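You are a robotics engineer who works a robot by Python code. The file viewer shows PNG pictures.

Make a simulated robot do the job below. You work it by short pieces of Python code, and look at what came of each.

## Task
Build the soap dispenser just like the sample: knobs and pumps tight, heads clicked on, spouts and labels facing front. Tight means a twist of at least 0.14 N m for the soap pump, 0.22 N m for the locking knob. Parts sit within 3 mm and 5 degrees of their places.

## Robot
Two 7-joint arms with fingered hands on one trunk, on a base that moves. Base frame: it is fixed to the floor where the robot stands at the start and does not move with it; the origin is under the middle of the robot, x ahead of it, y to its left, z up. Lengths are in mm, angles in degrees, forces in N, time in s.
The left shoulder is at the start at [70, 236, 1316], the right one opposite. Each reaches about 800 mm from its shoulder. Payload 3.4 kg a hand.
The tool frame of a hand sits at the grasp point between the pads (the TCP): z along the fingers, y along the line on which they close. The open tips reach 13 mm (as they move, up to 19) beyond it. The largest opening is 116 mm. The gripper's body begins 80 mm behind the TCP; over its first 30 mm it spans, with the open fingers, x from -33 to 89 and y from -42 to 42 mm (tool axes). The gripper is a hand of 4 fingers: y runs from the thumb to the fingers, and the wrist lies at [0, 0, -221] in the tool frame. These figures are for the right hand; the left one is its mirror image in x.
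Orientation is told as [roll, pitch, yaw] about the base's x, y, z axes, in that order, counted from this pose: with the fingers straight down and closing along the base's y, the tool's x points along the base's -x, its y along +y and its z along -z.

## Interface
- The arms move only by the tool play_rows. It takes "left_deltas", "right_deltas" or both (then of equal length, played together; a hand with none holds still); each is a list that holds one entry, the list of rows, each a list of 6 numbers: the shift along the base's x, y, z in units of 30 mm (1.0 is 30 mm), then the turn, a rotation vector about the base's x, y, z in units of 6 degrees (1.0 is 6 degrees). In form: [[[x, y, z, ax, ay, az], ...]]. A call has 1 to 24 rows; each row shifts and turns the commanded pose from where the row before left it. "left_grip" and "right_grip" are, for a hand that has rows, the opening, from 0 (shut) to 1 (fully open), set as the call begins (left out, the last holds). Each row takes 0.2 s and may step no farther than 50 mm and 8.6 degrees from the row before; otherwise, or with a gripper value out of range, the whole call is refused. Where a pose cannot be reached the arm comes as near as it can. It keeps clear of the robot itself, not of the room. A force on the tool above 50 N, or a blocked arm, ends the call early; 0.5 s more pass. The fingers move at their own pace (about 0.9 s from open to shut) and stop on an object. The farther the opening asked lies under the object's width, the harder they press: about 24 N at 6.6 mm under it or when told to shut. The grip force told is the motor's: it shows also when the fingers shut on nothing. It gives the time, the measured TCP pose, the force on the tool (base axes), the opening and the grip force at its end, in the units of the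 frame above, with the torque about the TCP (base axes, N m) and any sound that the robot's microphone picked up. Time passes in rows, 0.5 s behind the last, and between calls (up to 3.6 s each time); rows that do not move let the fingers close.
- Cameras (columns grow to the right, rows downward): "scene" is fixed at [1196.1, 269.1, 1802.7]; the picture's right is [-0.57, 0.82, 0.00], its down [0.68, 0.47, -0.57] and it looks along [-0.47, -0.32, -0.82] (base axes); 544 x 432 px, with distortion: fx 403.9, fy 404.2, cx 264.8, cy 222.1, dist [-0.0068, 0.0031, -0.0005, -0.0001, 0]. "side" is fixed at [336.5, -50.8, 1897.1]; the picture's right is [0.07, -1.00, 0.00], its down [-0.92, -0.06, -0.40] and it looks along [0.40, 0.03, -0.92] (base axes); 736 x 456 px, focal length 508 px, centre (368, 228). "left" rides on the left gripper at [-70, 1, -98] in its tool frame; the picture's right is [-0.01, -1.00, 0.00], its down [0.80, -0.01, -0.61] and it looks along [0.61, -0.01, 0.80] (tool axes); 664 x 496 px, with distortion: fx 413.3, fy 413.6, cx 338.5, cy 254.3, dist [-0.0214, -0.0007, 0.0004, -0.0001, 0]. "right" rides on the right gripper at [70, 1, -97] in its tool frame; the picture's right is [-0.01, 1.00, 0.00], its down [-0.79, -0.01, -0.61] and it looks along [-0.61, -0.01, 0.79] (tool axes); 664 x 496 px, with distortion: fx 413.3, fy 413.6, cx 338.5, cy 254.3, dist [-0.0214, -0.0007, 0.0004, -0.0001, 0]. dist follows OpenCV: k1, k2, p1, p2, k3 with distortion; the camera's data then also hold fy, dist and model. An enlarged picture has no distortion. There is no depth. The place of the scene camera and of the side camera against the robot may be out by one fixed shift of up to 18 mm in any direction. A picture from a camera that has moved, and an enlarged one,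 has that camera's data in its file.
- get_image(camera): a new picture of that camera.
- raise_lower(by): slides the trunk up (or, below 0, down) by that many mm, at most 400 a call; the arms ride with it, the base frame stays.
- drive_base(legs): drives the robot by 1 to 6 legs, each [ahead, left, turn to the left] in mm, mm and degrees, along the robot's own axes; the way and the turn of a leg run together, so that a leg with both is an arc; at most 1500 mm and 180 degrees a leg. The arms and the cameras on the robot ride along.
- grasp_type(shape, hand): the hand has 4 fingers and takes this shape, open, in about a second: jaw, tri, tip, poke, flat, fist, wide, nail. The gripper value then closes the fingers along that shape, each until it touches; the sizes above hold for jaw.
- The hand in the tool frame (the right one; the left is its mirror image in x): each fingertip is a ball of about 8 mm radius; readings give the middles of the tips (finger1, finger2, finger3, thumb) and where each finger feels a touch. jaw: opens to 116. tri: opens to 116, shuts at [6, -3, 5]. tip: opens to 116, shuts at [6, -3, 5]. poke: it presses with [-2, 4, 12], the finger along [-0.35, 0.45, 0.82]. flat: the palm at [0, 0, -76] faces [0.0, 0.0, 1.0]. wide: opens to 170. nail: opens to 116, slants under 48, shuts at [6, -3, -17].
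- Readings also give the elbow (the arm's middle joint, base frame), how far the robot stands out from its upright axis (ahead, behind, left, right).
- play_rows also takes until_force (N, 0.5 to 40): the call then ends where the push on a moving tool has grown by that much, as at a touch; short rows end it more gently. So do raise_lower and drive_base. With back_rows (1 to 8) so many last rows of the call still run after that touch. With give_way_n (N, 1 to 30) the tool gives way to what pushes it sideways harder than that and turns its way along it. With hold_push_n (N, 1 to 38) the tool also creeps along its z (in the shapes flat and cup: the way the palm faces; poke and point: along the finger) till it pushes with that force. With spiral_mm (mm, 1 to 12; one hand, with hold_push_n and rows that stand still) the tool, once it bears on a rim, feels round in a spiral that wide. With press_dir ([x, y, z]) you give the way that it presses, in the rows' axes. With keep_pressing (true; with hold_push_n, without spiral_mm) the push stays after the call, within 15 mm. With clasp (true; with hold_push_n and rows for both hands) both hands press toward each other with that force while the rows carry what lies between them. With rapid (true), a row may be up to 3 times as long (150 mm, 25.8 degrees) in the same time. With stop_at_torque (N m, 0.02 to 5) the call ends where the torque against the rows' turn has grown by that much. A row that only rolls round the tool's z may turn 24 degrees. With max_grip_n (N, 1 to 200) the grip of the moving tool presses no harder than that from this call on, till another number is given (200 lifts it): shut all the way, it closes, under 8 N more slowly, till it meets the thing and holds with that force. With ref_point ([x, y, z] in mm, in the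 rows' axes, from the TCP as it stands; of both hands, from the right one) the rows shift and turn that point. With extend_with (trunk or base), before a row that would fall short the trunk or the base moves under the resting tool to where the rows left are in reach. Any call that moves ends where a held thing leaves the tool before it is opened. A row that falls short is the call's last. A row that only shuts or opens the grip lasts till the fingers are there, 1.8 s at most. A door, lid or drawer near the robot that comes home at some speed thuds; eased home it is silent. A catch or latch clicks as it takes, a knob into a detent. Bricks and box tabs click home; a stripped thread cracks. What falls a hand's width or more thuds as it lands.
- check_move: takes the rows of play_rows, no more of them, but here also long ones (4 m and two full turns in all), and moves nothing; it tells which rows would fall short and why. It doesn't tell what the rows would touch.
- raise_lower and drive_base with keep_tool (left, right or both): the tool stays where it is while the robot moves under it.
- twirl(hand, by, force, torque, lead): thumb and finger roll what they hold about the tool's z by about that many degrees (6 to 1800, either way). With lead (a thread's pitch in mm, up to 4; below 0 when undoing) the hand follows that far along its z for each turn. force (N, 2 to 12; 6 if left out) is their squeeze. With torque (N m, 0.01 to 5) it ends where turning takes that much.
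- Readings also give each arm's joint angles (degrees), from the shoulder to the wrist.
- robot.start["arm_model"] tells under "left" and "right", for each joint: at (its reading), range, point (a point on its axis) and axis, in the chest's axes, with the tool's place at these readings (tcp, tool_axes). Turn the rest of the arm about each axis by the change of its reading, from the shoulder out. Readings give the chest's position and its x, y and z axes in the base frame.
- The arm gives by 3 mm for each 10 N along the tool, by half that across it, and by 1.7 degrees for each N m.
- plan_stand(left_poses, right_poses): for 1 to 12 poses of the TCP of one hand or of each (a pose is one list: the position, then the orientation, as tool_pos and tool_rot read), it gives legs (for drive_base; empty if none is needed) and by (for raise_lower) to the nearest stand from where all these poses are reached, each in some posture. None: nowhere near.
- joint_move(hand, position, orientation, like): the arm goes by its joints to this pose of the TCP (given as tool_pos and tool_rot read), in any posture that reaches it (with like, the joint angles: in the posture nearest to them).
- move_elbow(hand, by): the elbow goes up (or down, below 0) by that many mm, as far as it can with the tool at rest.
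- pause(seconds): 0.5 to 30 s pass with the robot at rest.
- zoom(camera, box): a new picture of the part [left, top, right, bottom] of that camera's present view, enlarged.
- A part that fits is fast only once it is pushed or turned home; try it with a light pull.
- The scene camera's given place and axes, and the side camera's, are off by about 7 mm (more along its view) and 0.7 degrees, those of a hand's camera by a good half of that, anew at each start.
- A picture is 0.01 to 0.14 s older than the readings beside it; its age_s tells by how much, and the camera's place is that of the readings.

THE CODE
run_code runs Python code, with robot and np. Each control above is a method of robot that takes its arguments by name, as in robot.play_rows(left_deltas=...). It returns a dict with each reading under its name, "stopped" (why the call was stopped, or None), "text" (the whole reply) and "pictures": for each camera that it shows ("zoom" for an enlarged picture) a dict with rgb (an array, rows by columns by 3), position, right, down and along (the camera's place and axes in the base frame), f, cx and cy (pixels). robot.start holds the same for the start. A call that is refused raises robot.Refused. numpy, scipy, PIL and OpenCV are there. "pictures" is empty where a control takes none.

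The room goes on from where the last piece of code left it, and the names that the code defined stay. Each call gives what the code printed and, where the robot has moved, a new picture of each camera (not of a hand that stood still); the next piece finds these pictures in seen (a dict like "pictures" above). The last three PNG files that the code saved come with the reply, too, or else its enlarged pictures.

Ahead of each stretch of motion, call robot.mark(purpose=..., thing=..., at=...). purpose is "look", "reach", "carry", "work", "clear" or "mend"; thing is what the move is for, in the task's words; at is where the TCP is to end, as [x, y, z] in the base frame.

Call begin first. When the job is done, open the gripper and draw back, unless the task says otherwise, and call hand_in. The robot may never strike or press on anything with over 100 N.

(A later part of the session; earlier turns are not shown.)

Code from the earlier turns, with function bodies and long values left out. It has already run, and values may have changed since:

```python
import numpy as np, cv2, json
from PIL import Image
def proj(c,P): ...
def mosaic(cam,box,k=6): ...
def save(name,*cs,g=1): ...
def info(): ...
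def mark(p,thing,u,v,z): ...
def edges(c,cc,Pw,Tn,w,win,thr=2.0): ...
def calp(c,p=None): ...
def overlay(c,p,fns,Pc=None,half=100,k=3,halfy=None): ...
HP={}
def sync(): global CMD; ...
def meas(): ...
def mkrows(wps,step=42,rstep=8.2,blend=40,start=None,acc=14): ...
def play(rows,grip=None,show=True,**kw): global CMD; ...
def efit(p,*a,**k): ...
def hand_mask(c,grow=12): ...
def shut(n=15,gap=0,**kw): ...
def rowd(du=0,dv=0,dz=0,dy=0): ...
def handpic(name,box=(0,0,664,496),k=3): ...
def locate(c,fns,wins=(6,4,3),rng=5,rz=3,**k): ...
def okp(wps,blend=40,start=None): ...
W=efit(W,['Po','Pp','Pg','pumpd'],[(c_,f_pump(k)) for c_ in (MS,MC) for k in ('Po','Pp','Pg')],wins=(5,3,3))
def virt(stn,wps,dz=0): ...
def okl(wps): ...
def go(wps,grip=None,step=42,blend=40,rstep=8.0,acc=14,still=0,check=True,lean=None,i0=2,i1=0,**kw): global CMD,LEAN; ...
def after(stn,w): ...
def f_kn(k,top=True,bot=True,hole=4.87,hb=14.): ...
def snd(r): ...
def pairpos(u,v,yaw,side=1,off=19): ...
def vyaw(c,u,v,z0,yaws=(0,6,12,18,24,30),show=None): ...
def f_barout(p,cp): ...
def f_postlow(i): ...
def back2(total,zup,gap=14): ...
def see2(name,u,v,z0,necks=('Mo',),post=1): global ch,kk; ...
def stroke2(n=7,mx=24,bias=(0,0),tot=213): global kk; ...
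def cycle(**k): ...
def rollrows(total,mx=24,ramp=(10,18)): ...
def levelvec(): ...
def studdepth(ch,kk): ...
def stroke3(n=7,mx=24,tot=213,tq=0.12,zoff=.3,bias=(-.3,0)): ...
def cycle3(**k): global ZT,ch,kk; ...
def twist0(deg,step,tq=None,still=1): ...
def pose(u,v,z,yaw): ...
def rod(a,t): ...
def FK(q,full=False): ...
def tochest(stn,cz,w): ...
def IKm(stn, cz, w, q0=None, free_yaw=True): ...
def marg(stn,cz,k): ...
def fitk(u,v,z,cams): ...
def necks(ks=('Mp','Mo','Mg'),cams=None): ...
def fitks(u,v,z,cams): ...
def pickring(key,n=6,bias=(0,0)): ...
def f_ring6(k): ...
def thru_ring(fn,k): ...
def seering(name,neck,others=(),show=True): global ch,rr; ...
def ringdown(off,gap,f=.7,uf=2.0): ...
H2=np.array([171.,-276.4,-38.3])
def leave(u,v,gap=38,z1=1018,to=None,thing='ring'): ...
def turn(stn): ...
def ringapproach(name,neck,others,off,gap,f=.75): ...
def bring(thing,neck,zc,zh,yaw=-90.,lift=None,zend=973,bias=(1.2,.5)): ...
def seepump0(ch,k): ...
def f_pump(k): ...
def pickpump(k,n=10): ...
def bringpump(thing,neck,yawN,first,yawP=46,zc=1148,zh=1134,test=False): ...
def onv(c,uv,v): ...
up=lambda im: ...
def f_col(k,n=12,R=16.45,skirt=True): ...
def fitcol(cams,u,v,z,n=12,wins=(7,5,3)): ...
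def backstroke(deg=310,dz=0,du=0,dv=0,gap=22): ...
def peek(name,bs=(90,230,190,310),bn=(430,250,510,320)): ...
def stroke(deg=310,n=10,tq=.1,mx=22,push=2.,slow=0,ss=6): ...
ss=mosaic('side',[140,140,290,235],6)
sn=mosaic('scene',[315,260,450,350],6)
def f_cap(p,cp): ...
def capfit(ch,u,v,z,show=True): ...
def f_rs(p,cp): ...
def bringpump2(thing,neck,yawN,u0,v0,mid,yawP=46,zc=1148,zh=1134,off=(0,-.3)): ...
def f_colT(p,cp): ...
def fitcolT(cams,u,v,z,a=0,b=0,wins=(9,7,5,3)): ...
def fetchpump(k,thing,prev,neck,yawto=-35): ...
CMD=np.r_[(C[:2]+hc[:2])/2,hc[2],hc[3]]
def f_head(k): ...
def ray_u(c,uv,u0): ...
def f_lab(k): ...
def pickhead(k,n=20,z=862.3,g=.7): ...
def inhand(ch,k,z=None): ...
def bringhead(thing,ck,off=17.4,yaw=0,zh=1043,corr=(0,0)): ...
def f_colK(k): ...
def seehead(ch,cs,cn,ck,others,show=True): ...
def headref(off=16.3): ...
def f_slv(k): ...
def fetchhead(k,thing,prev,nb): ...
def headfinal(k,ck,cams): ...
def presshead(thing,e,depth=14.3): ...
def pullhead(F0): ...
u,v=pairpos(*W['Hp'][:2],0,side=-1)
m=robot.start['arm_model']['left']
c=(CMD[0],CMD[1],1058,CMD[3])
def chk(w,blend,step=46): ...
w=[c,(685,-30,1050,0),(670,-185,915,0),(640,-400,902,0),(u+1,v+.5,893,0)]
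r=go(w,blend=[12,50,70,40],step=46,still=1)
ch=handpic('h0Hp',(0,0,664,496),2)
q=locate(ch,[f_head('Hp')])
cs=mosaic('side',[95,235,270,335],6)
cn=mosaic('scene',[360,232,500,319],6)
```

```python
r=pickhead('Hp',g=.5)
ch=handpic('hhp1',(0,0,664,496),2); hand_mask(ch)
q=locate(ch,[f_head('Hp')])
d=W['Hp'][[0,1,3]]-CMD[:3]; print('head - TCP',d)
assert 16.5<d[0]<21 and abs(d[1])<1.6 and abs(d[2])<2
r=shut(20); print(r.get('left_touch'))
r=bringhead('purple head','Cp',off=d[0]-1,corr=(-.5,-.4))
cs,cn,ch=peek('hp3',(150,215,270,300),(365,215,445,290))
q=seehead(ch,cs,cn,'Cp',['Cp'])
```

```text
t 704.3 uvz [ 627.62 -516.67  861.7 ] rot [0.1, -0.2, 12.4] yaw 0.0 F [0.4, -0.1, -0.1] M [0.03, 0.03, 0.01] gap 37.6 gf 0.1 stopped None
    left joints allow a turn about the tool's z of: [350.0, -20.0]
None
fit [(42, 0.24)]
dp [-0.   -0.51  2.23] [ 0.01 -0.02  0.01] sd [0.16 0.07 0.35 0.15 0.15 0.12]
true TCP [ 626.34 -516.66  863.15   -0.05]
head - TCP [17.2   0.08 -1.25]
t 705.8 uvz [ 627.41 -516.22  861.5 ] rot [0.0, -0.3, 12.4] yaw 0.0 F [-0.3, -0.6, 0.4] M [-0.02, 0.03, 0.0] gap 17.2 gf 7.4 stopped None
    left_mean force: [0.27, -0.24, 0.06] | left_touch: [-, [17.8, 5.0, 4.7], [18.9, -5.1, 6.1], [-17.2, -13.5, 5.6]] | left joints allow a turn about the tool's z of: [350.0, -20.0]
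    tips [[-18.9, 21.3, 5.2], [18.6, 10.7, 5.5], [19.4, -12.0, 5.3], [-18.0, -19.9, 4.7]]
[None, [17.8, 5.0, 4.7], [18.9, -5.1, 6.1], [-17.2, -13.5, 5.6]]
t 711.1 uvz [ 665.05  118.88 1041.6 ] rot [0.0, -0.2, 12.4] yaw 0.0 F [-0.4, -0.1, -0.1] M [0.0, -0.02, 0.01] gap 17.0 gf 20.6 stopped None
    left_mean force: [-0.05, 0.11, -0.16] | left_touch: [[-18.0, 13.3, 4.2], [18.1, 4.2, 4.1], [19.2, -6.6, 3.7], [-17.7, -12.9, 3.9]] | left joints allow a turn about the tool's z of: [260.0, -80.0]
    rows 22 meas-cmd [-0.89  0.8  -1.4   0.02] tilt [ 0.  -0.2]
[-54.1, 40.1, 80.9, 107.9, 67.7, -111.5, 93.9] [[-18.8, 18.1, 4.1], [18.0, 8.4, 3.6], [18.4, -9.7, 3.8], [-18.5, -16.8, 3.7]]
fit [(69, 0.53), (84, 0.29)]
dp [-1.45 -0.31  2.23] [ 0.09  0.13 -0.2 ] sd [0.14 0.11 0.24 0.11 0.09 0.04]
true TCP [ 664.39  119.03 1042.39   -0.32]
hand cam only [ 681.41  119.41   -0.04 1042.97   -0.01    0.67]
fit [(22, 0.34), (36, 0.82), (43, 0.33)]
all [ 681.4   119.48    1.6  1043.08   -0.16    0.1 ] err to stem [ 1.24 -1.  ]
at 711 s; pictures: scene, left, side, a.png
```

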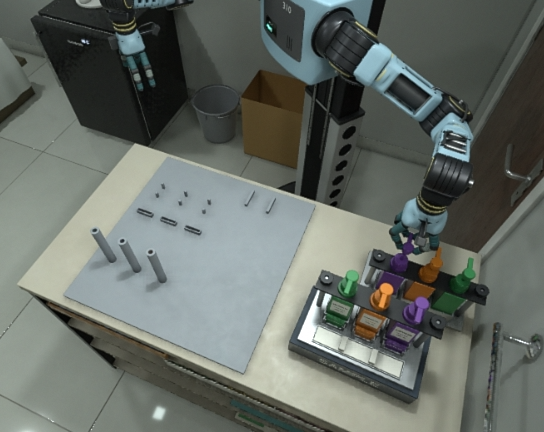

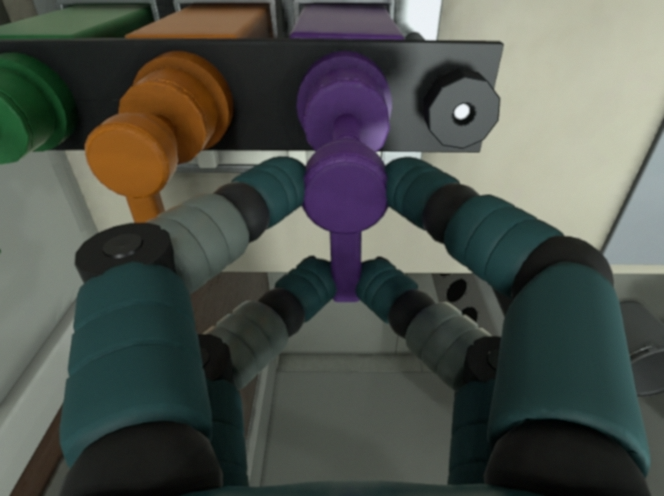

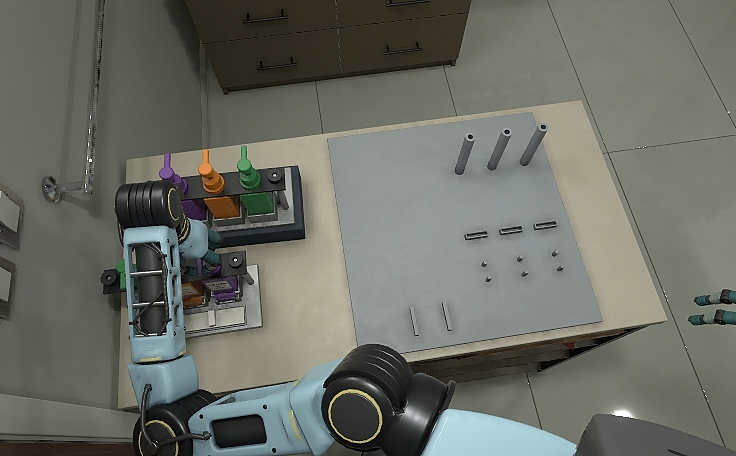

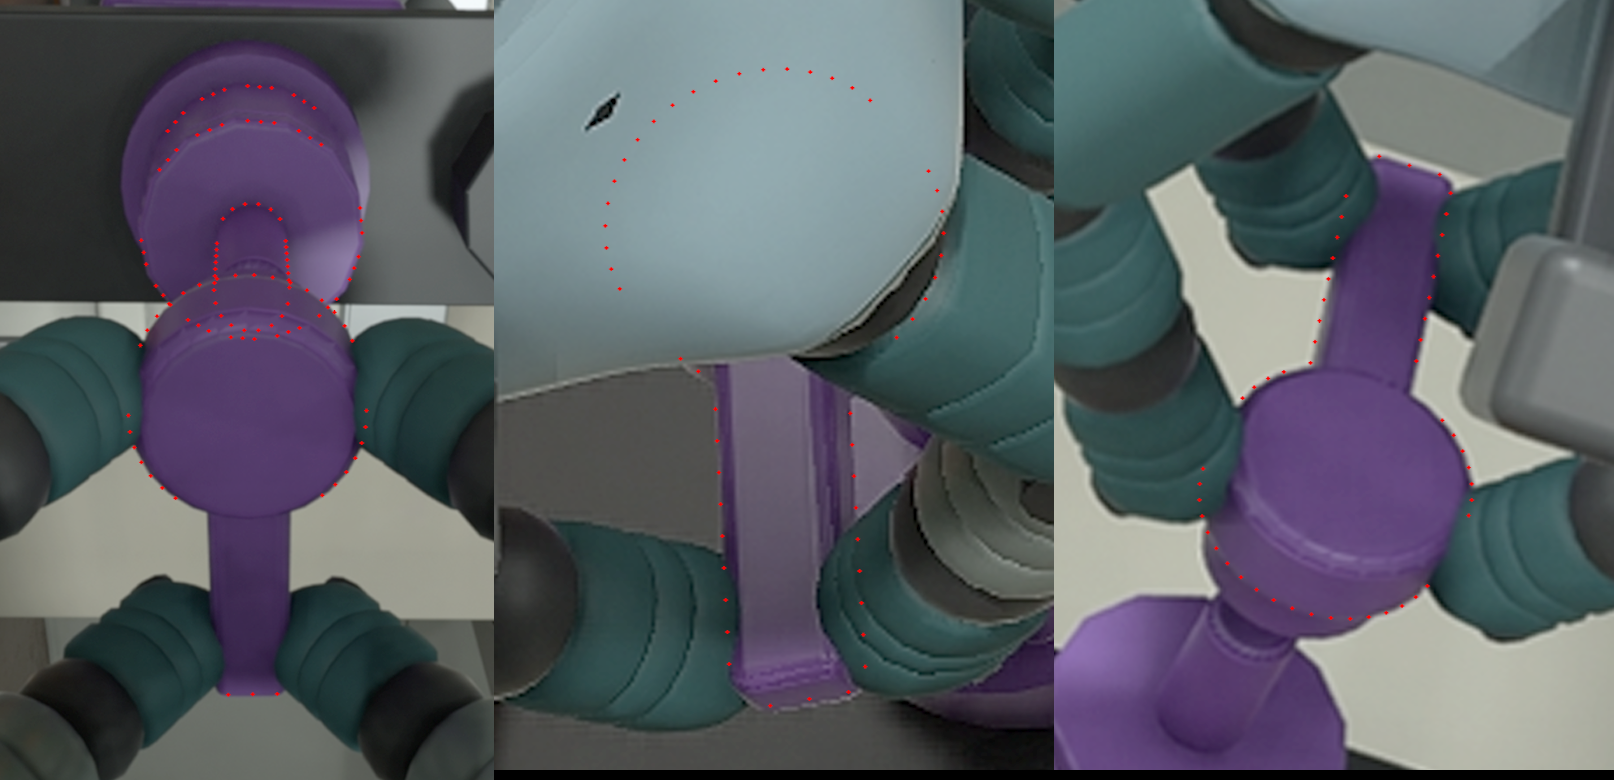

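```python
rows=[rowd(.45,-.45,-2,-.6),rowd(.25,-.25,-2.5,-.6)]+[rowd(0,0,-2.5)]*3+[rowd(0,0,-2)]*5
r=play(rows,until_force=3,ref_point=headref(17)); snd(r); print(r['left_fingertips'],meas())
cs,cn,ch=peek('hp4',(150,215,270,300),(365,215,445,290))
q=seehead(ch,cs,cn,'Cp',['Cp'])
```

```text
t 713.2 uvz [ 666.06  118.35 1028.4 ] rot [0.0, 0.0, 11.2] yaw -1.2 F [-0.2, 0.1, -0.6] M [0.03, 0.0, 0.0] gap 17.1 gf 20.5 stopped stopped in row 8 (left hand): the force on the tool changed by as much as was asked; the commanded pose now lies on the row's line, as far along as the tool got
    left_touch: [[-17.9, 13.2, 4.1], [18.3, 4.2, 3.3], [19.3, -5.7, 3.8], [-17.9, -12.9, 4.1]] | left joints allow a turn about the tool's z of: [260.0, -80.0] | stopped in row 8 (left hand): the force on the tool changed by as much as was asked; the commanded pose now lies on the row's line, as far along as the tool got
[[-18.8, 18.1, 4.1], [18.0, 8.4, 3.6], [18.4, -9.7, 3.8], [-18.5, -16.8, 3.7]] [ 666.06  118.35 1028.4    -1.18]
fit [(48, 0.46), (73, 0.34)]
dp [-0.33 -1.89  0.11] [-0.    0.16 -0.2 ] sd [0.13 0.09 0.27 0.09 0.1  0.04]
true TCP [ 665.86  118.6  1028.86   -1.4 ]
hand cam only [ 682.96  118.65   -1.01 1029.58    0.07    0.76]
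fit [(21, 0.55), (28, 0.4), (45, 0.75)]
all [ 683.16  118.83    0.81 1030.35   -0.34   -0.01] err to stem [-0.51 -0.35]
at 713 s; pictures: scene, left, side, a.png
```

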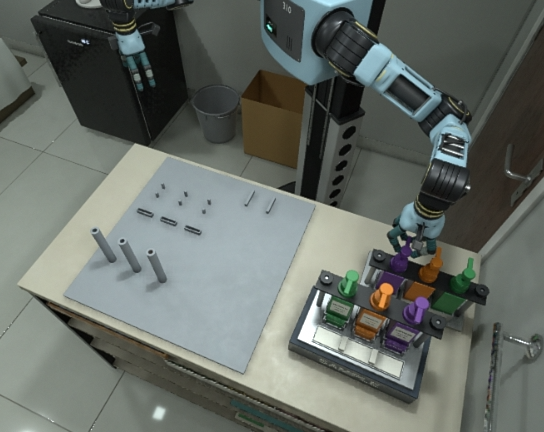

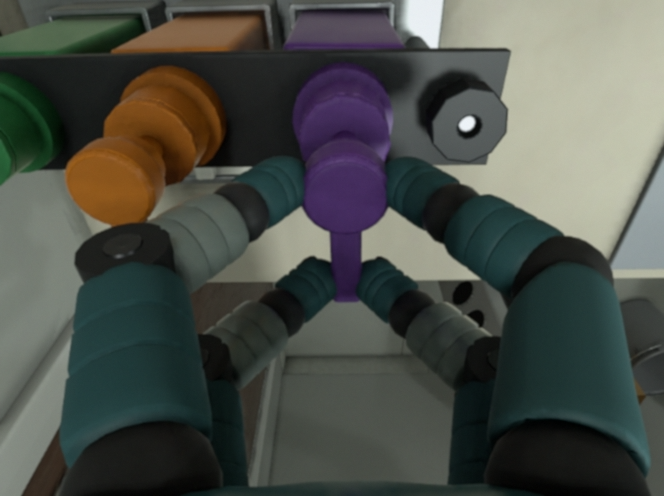

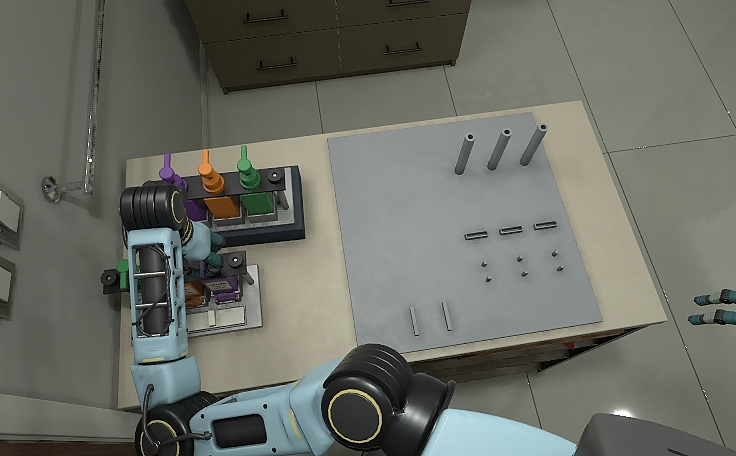

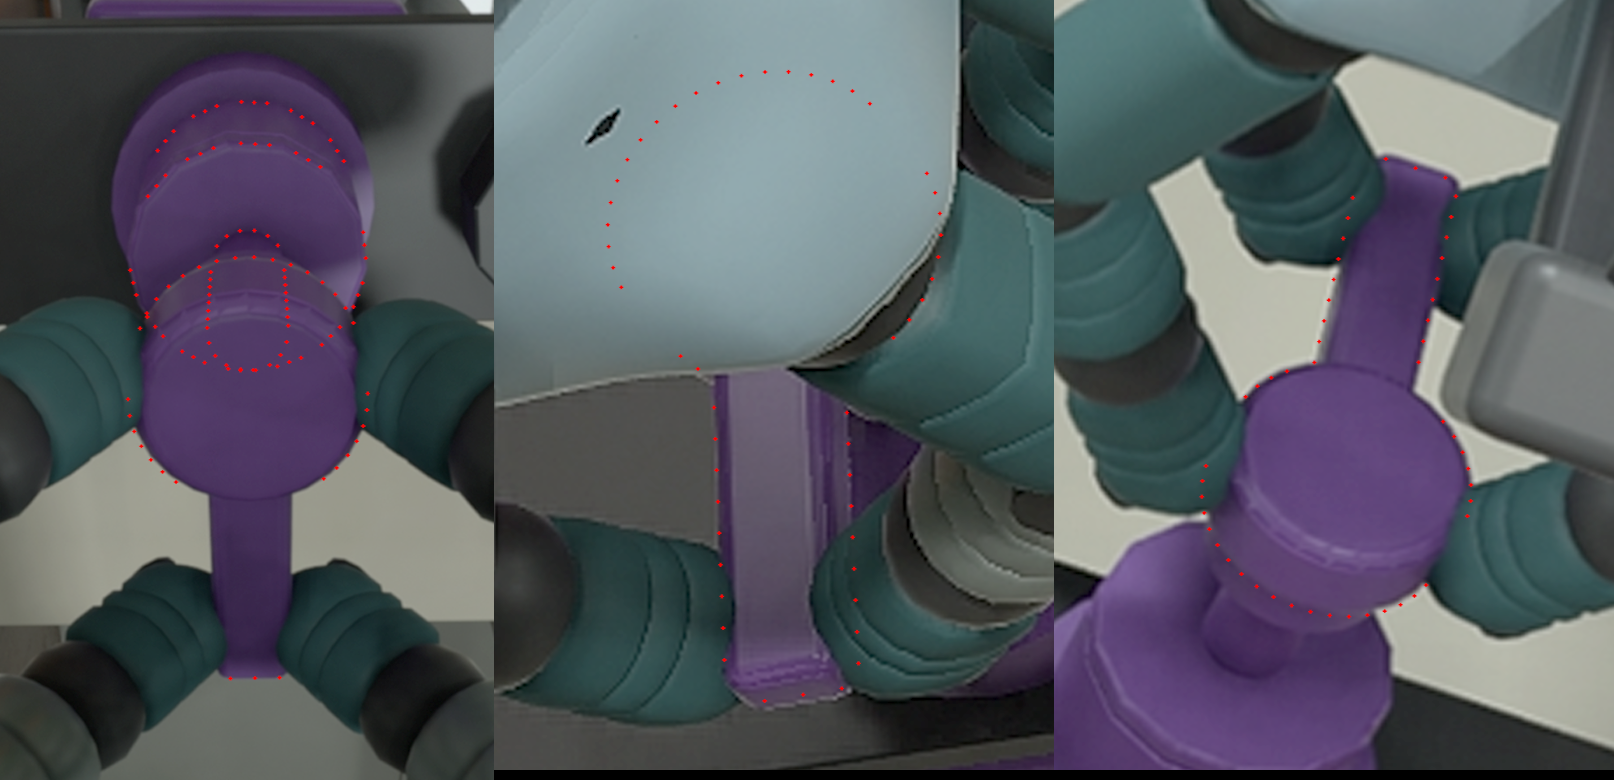

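```python
r=presshead('purple head',(-.1,0),depth=14)
if 'snap' in r['text']: r=pullhead(r['left_contact_force'][2])
cs,cn,ch=peek('hp5',(150,215,270,300),(365,215,445,290))
q=seehead(ch,cs,cn,'Cp',['Cp'])
```

```text
t 715.8 uvz [ 665.32  117.29 1022.  ] rot [0.0, -0.7, 11.3] yaw -1.1 F [0.1, 2.1, 13.2] M [0.08, -0.23, 0.04] gap 17.5 gf 20.2 stopped None
    left_touch: [[-19.0, 13.1, 4.0], [18.7, 4.3, 3.5], [19.3, -6.3, 4.2], [-17.8, -11.4, 2.8]] | left joints allow a turn about the tool's z of: [260.0, -80.0] | heard: snap
   >> heard: snap
[[-18.8, 18.1, 4.1], [18.0, 8.4, 3.6], [18.4, -9.7, 3.8], [-19.9, -16.4, 3.2]] [ 665.32  117.29 1022.     -1.08]
t 717.9 uvz [ 665.66  118.85 1024.1 ] rot [-0.1, 0.0, 11.3] yaw -1.1 F [0.1, -0.3, -4.0] M [-0.01, 0.04, 0.04] gap 16.8 gf 20.1 stopped None
    left_mean force: [0.08, 0.04, -3.89] | left_touch: [[-17.8, 13.2, 4.0], [17.0, 4.2, 3.6], [19.0, -6.0, 3.5], [-18.5, -11.4, 4.6]] | left joints allow a turn about the tool's z of: [260.0, -80.0]
pull [0.08, 0.04, -3.89] [[-18.8, 18.1, 4.1], [18.0, 8.4, 3.6], [18.4, -9.7, 3.8], [-18.9, -17.2, 3.6]] [ 665.66  118.85 1024.1    -1.08]
fit [(41, 1.06), (69, 0.2)]
dp [-0.96 -0.09 -0.19] [-0.01  0.04 -0.21] sd [0.13 0.11 0.26 0.1  0.1  0.04]
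true TCP [ 665.08  119.01 1024.53   -1.4 ]
hand cam only [ 682.32  119.1    -0.93 1025.08    0.03    1.15]
fit [(22, 0.85), (35, 0.91), (45, 0.47)]
all [ 681.82  118.98    0.79 1024.21   -0.17    0.83] err to stem [ 0.82 -0.5 ]
at 718 s; pictures: scene, left, side, a.png
```

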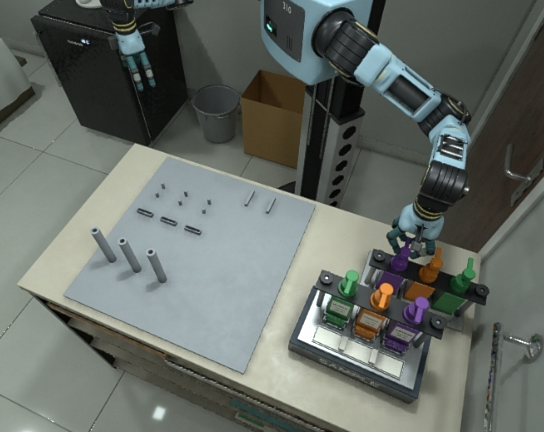

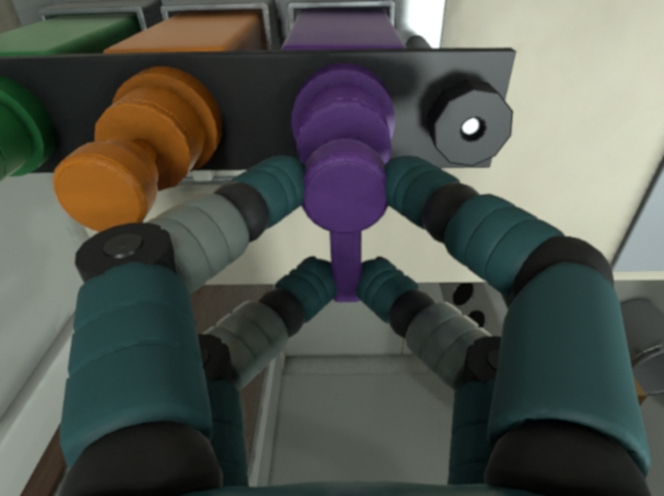

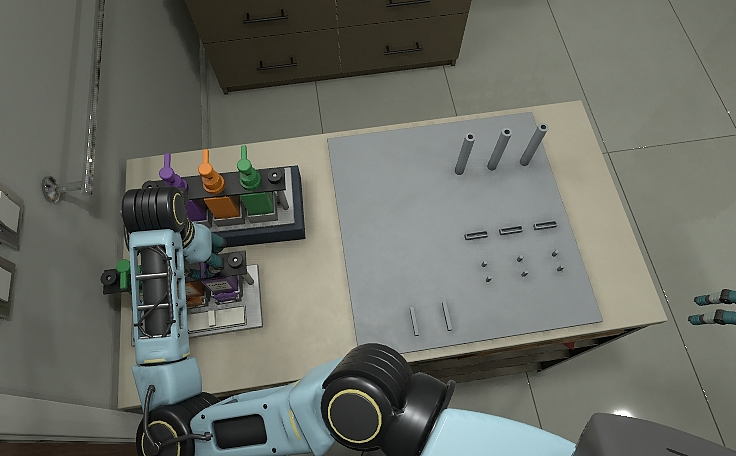

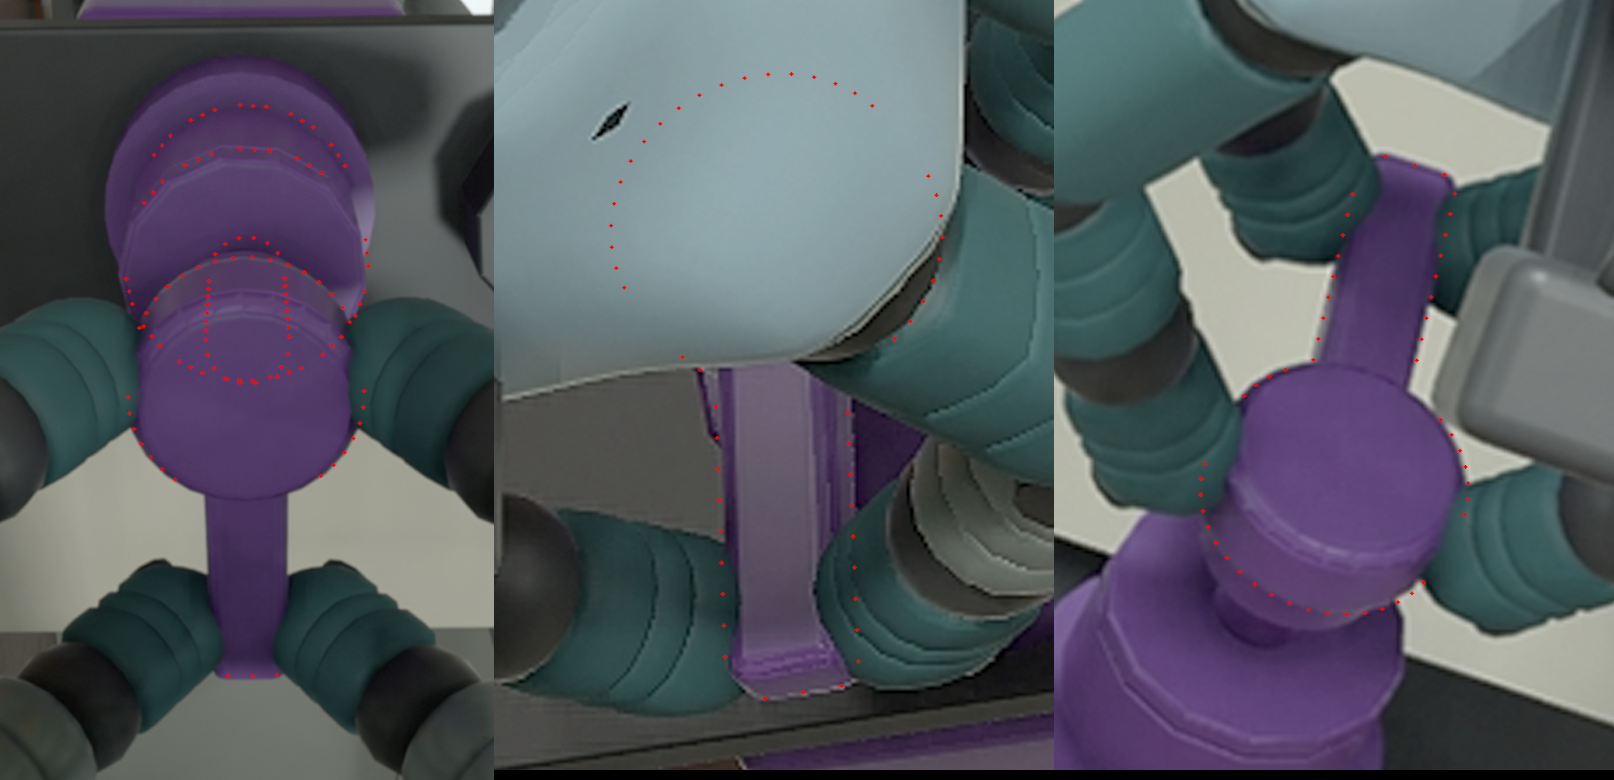

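```python
mark('clear','purple head',640,-130,1085)
sync(); print(okp([(CMD[0],CMD[1],1065,CMD[3]),(655,20,1085,0),(640,-130,1085,0)],blend=14))
r=play([[0.]*6],grip=42); snd(r); sync()
r=go([(CMD[0],CMD[1],1062,CMD[3])],step=20,acc=12); snd(r)
r=go([(655,40,1085,0),(640,-130,1085,0)],grip=116,blend=40,still=1); snd(r); info()
cs=mosaic('side',[95,235,275,355],6); cn=mosaic('scene',[355,232,500,342],6); cs['id']='csF'; cn['id']='cnF'
save('a',cs,g=.85); save('b',cn,g=.85)
```

```text
every row is in reach
t 719.0 uvz [ 664.71  118.24 1024.4 ] rot [-0.1, -0.1, 11.3] yaw -1.1 F [-0.6, 0.1, -0.9] M [0.0, -0.02, -0.01] gap 43.5 gf 0.0 stopped None
    left_mean force: [0.1, -0.21, -1.31] | left joints allow a turn about the tool's z of: [260.0, -80.0]
t 720.1 uvz [ 666.97  118.77 1062.3 ] rot [-0.1, -0.1, 11.3] yaw -1.1 F [0.1, -0.1, -0.3] M [0.0, 0.02, 0.02] gap 43.4 gf 0.1 stopped None
    left joints allow a turn about the tool's z of: [260.0, -70.0]
    rows 3 meas-cmd [2.27 0.53 0.3  0.  ] tilt [-0.1 -0.1]
t 722.4 uvz [ 641.05 -130.88 1086.4 ] rot [0.1, -0.3, 12.3] yaw -0.1 F [0.6, 0.3, 0.1] M [0.01, -0.01, -0.01] gap 115.7 gf 0.0 stopped None
    left joints allow a turn about the tool's z of: [320.0, -20.0]
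    rows 10 meas-cmd [ 1.05 -0.88  1.4  -0.08] tilt [ 0.1 -0.3]
joints [-51.9, 63.7, 66.9, 136.9, 87.1, -109.5, 151.4] elbow [ 478.24  107.36 1204.5 ] base [ 172.49 -281.83] -37.9 chest z 1275.7
tips [[-20.1, 66.2, 5.4], [19.0, 65.0, 5.1], [18.6, -65.5, 4.7], [-18.1, -66.1, 5.6]]
at 722 s; pictures: scene, left, side, a.png, b.png
```

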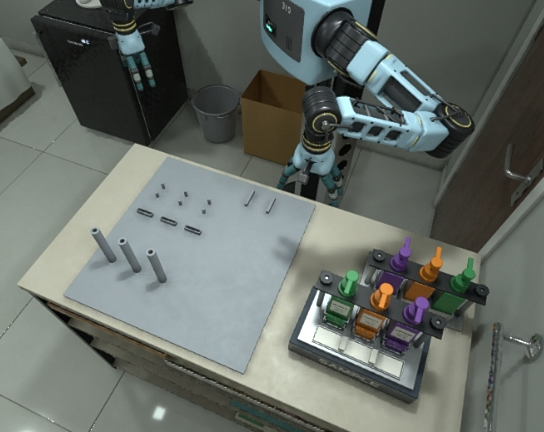

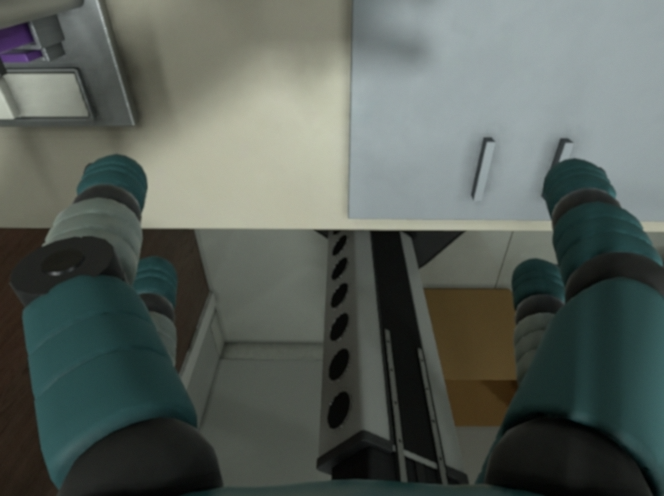

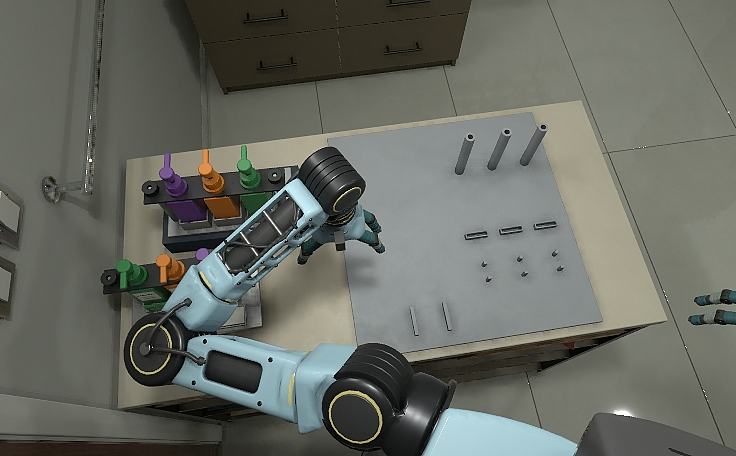

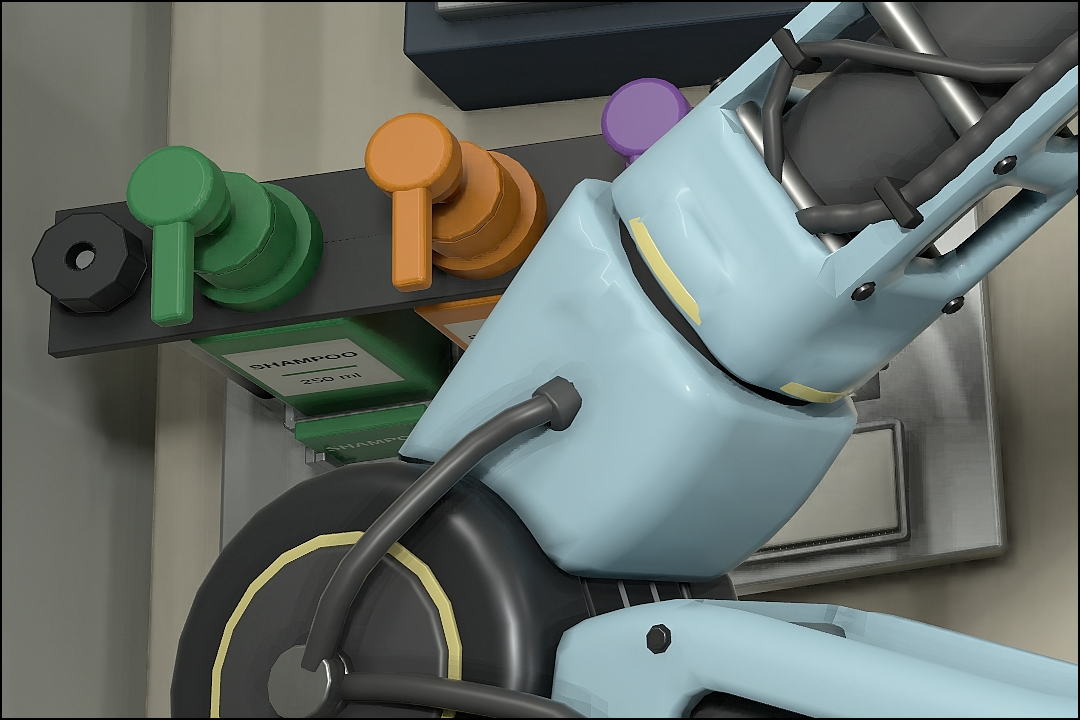

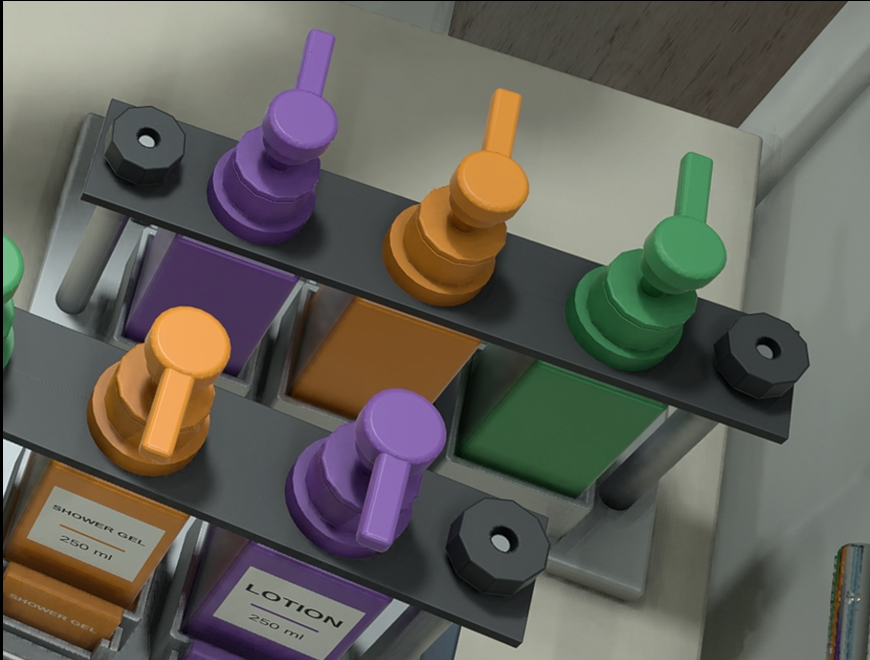

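```python
for k,ck in (('Fg','Cg'),('Fo','Co'),('Fp','Cp')):
    p=dict(W); p[k]=np.r_[W[ck][:2],0,1023.8,0,0]
    cams=[cs,cn] if k!='Fp' else [cn]
    q=efit(p,[k],[(c,f_head(k)) for c in cams],wins=(6,4,3,2),thr=1,prior=lambda p:[(p[k][4:])/3.,(p[k][3:4]-1023.8)/(5 if k!='Fp' else .3)]); W[k]=q[k].copy(); print(k,q[k])
# same free fit on the sample for bias
for k in 'gop':
    p=dict(W); p['X']=np.r_[W['S'+k],0,0]; q=efit(p,['X'],[(c,f_head('X')) for c in (ss,sn)],wins=(4,3,2),thr=1,verbose=False); print('sample',k,q['X'])
def knobfit(c,v):
    best=None
    for y0 in (0,9,18,27):
        p=dict(W); p['K']=np.array([682.7,v,y0,978,0,0.]); f=f_kn('K',bot=False,hole=0)
        q=efit(p,['K'],[(c,f)],wins=(7,5,3),thr=1,verbose=False,prior=lambda p:[(p['K'][3:]-[978,0,0])/.1])
        cc=calp(c,q); P3=f(q,cc['position']); t,nn,ok=edges(c,cc,*P3,3,1); e=np.abs(np.einsum('ij,ij->i',proj(cc,P3[0])-t,nn)); sc=np.sum((ok>0)*np.exp(-e*e))
        if best is None or sc>best[0]: best=(sc,q['K'])
    return np.round(best[1][:2],1),round(best[1][2]%36,1),round(best[0])
print('left knob before pumps',knobfit(HP['hpg1'],306.8),'now',knobfit(cs,306.8),knobfit(cn,306.8))
print('right knob before',knobfit(HP['hpp2'],70.8),'now',knobfit(cn,70.8),knobfit(HP['hhp3'],70.8))
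for k in ('Cg','Co','Cp'): print(k,'was',W[k][:4],'yaw mod',round(W[k][2]%(360/14),1))
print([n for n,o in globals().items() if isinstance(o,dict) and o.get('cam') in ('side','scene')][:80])
save('a',*[overlay(c,W,[f_head(k)],half=70,halfy=105,k=3.4) for c,k in ((cs,'Fg'),(cn,'Fg'),(cn,'Fo'),(cn,'Fp'))],g=.8)
```

```text
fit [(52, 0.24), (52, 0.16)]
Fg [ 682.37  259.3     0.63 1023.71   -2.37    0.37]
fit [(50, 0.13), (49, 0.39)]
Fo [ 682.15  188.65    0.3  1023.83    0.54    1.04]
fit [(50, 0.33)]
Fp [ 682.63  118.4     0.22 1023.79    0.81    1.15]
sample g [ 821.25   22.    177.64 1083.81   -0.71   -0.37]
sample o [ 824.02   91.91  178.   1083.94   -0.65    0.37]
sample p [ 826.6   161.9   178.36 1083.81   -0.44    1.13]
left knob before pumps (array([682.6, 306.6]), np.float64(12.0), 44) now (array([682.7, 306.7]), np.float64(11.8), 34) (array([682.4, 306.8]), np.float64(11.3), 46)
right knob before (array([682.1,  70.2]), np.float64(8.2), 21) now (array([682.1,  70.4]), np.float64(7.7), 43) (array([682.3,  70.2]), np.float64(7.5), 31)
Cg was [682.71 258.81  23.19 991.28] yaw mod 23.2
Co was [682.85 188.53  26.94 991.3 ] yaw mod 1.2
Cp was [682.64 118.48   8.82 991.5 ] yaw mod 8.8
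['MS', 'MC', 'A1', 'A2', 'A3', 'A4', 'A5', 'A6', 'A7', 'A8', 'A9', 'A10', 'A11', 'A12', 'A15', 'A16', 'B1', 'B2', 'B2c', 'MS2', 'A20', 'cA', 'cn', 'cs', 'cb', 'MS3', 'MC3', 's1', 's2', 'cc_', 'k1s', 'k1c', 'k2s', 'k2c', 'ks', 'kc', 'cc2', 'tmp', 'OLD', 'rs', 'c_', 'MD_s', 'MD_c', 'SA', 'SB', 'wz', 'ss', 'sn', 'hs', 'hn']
at 722 s; pictures: a.png
```

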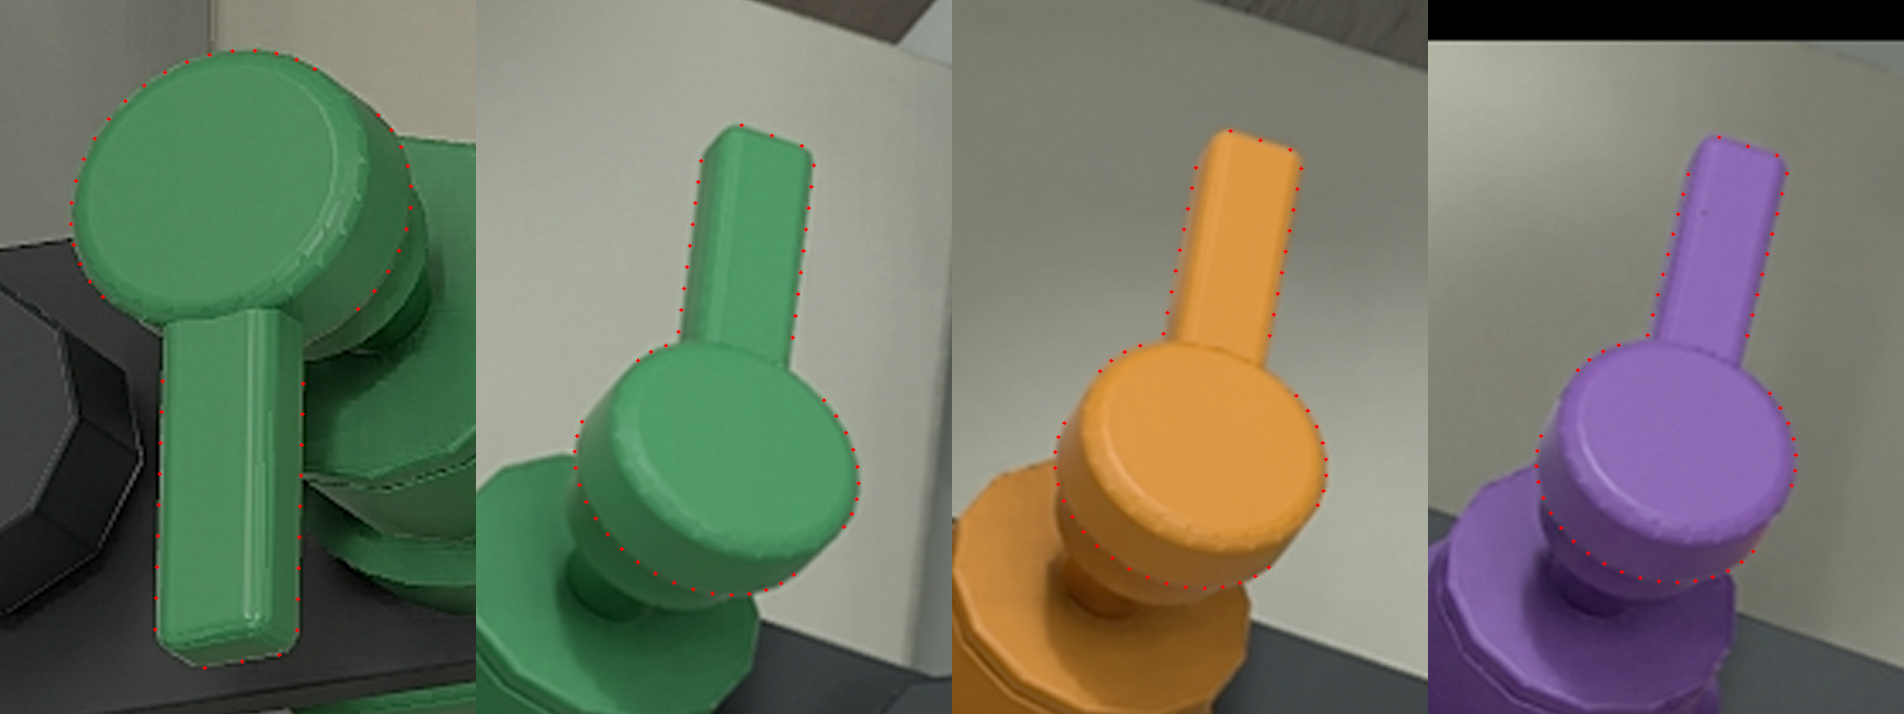

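```python
s0=robot.start['pictures']; a=robot.get_image(camera='side')['pictures']['side']['rgb']; b=robot.get_image(camera='scene')['pictures']['scene']['rgb']
Image.fromarray(np.vstack([np.hstack([s0['side']['rgb'],a]),np.pad(np.hstack([s0['scene']['rgb'],b]),((0,0),(0,1472-1088),(0,0)))])).save('/workdir/im/a.png')
def up(im,box,k): return cv2.resize(im[box[1]:box[3],box[0]:box[2]],None,fx=k,fy=k,interpolation=cv2.INTER_CUBIC)
bx=(0,140,120,340); Image.fromarray(np.hstack([up(s0['side']['rgb'],bx,4),up(a,bx,4)])).save('/workdir/im/b.png')
for k,n in (('Cg','g'),('Co','o')):
    q=fitcol([cs,cn],W[k][0],W[k][1],991.3,14,wins=(4,3)); print(k,'yaw mod',round(q['C'][2]%(360/14),1))
q=fitcol([cn],W['Cp'][0],W['Cp'][1],991.4,14,wins=(4,3)); print('Cp yaw mod',round(q['C'][2]%(360/14),1))
```

```text
14 [682.49 258.84  -1.83 991.24] score 80.3
Cg yaw mod 23.9
14 [682.03 188.72  26.73 991.04] score 72.4
Co yaw mod 1.0
14 [682.61 118.26   9.93 991.74] score 41.1
Cp yaw mod 9.9
at 722 s; pictures: a.png, b.png
```

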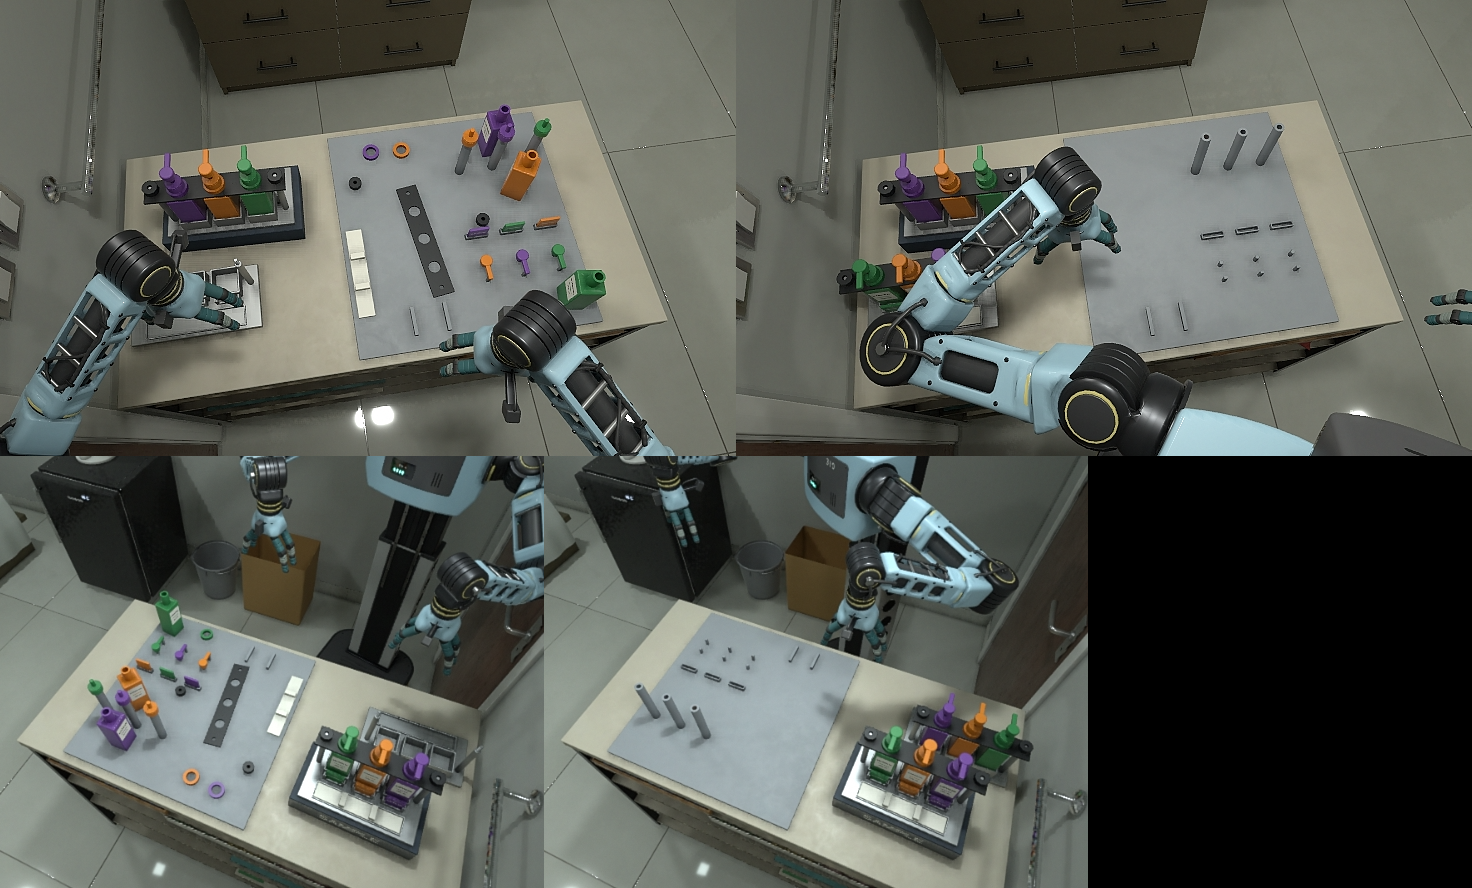

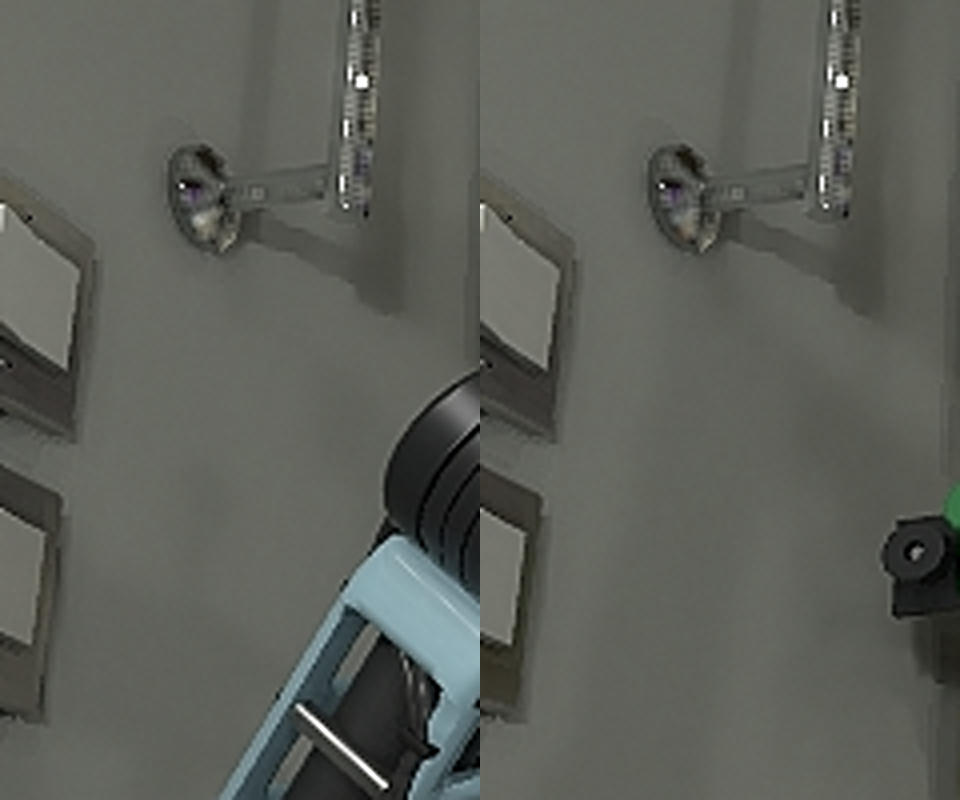

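Request:
hand_in()

```text
Handed in.
```

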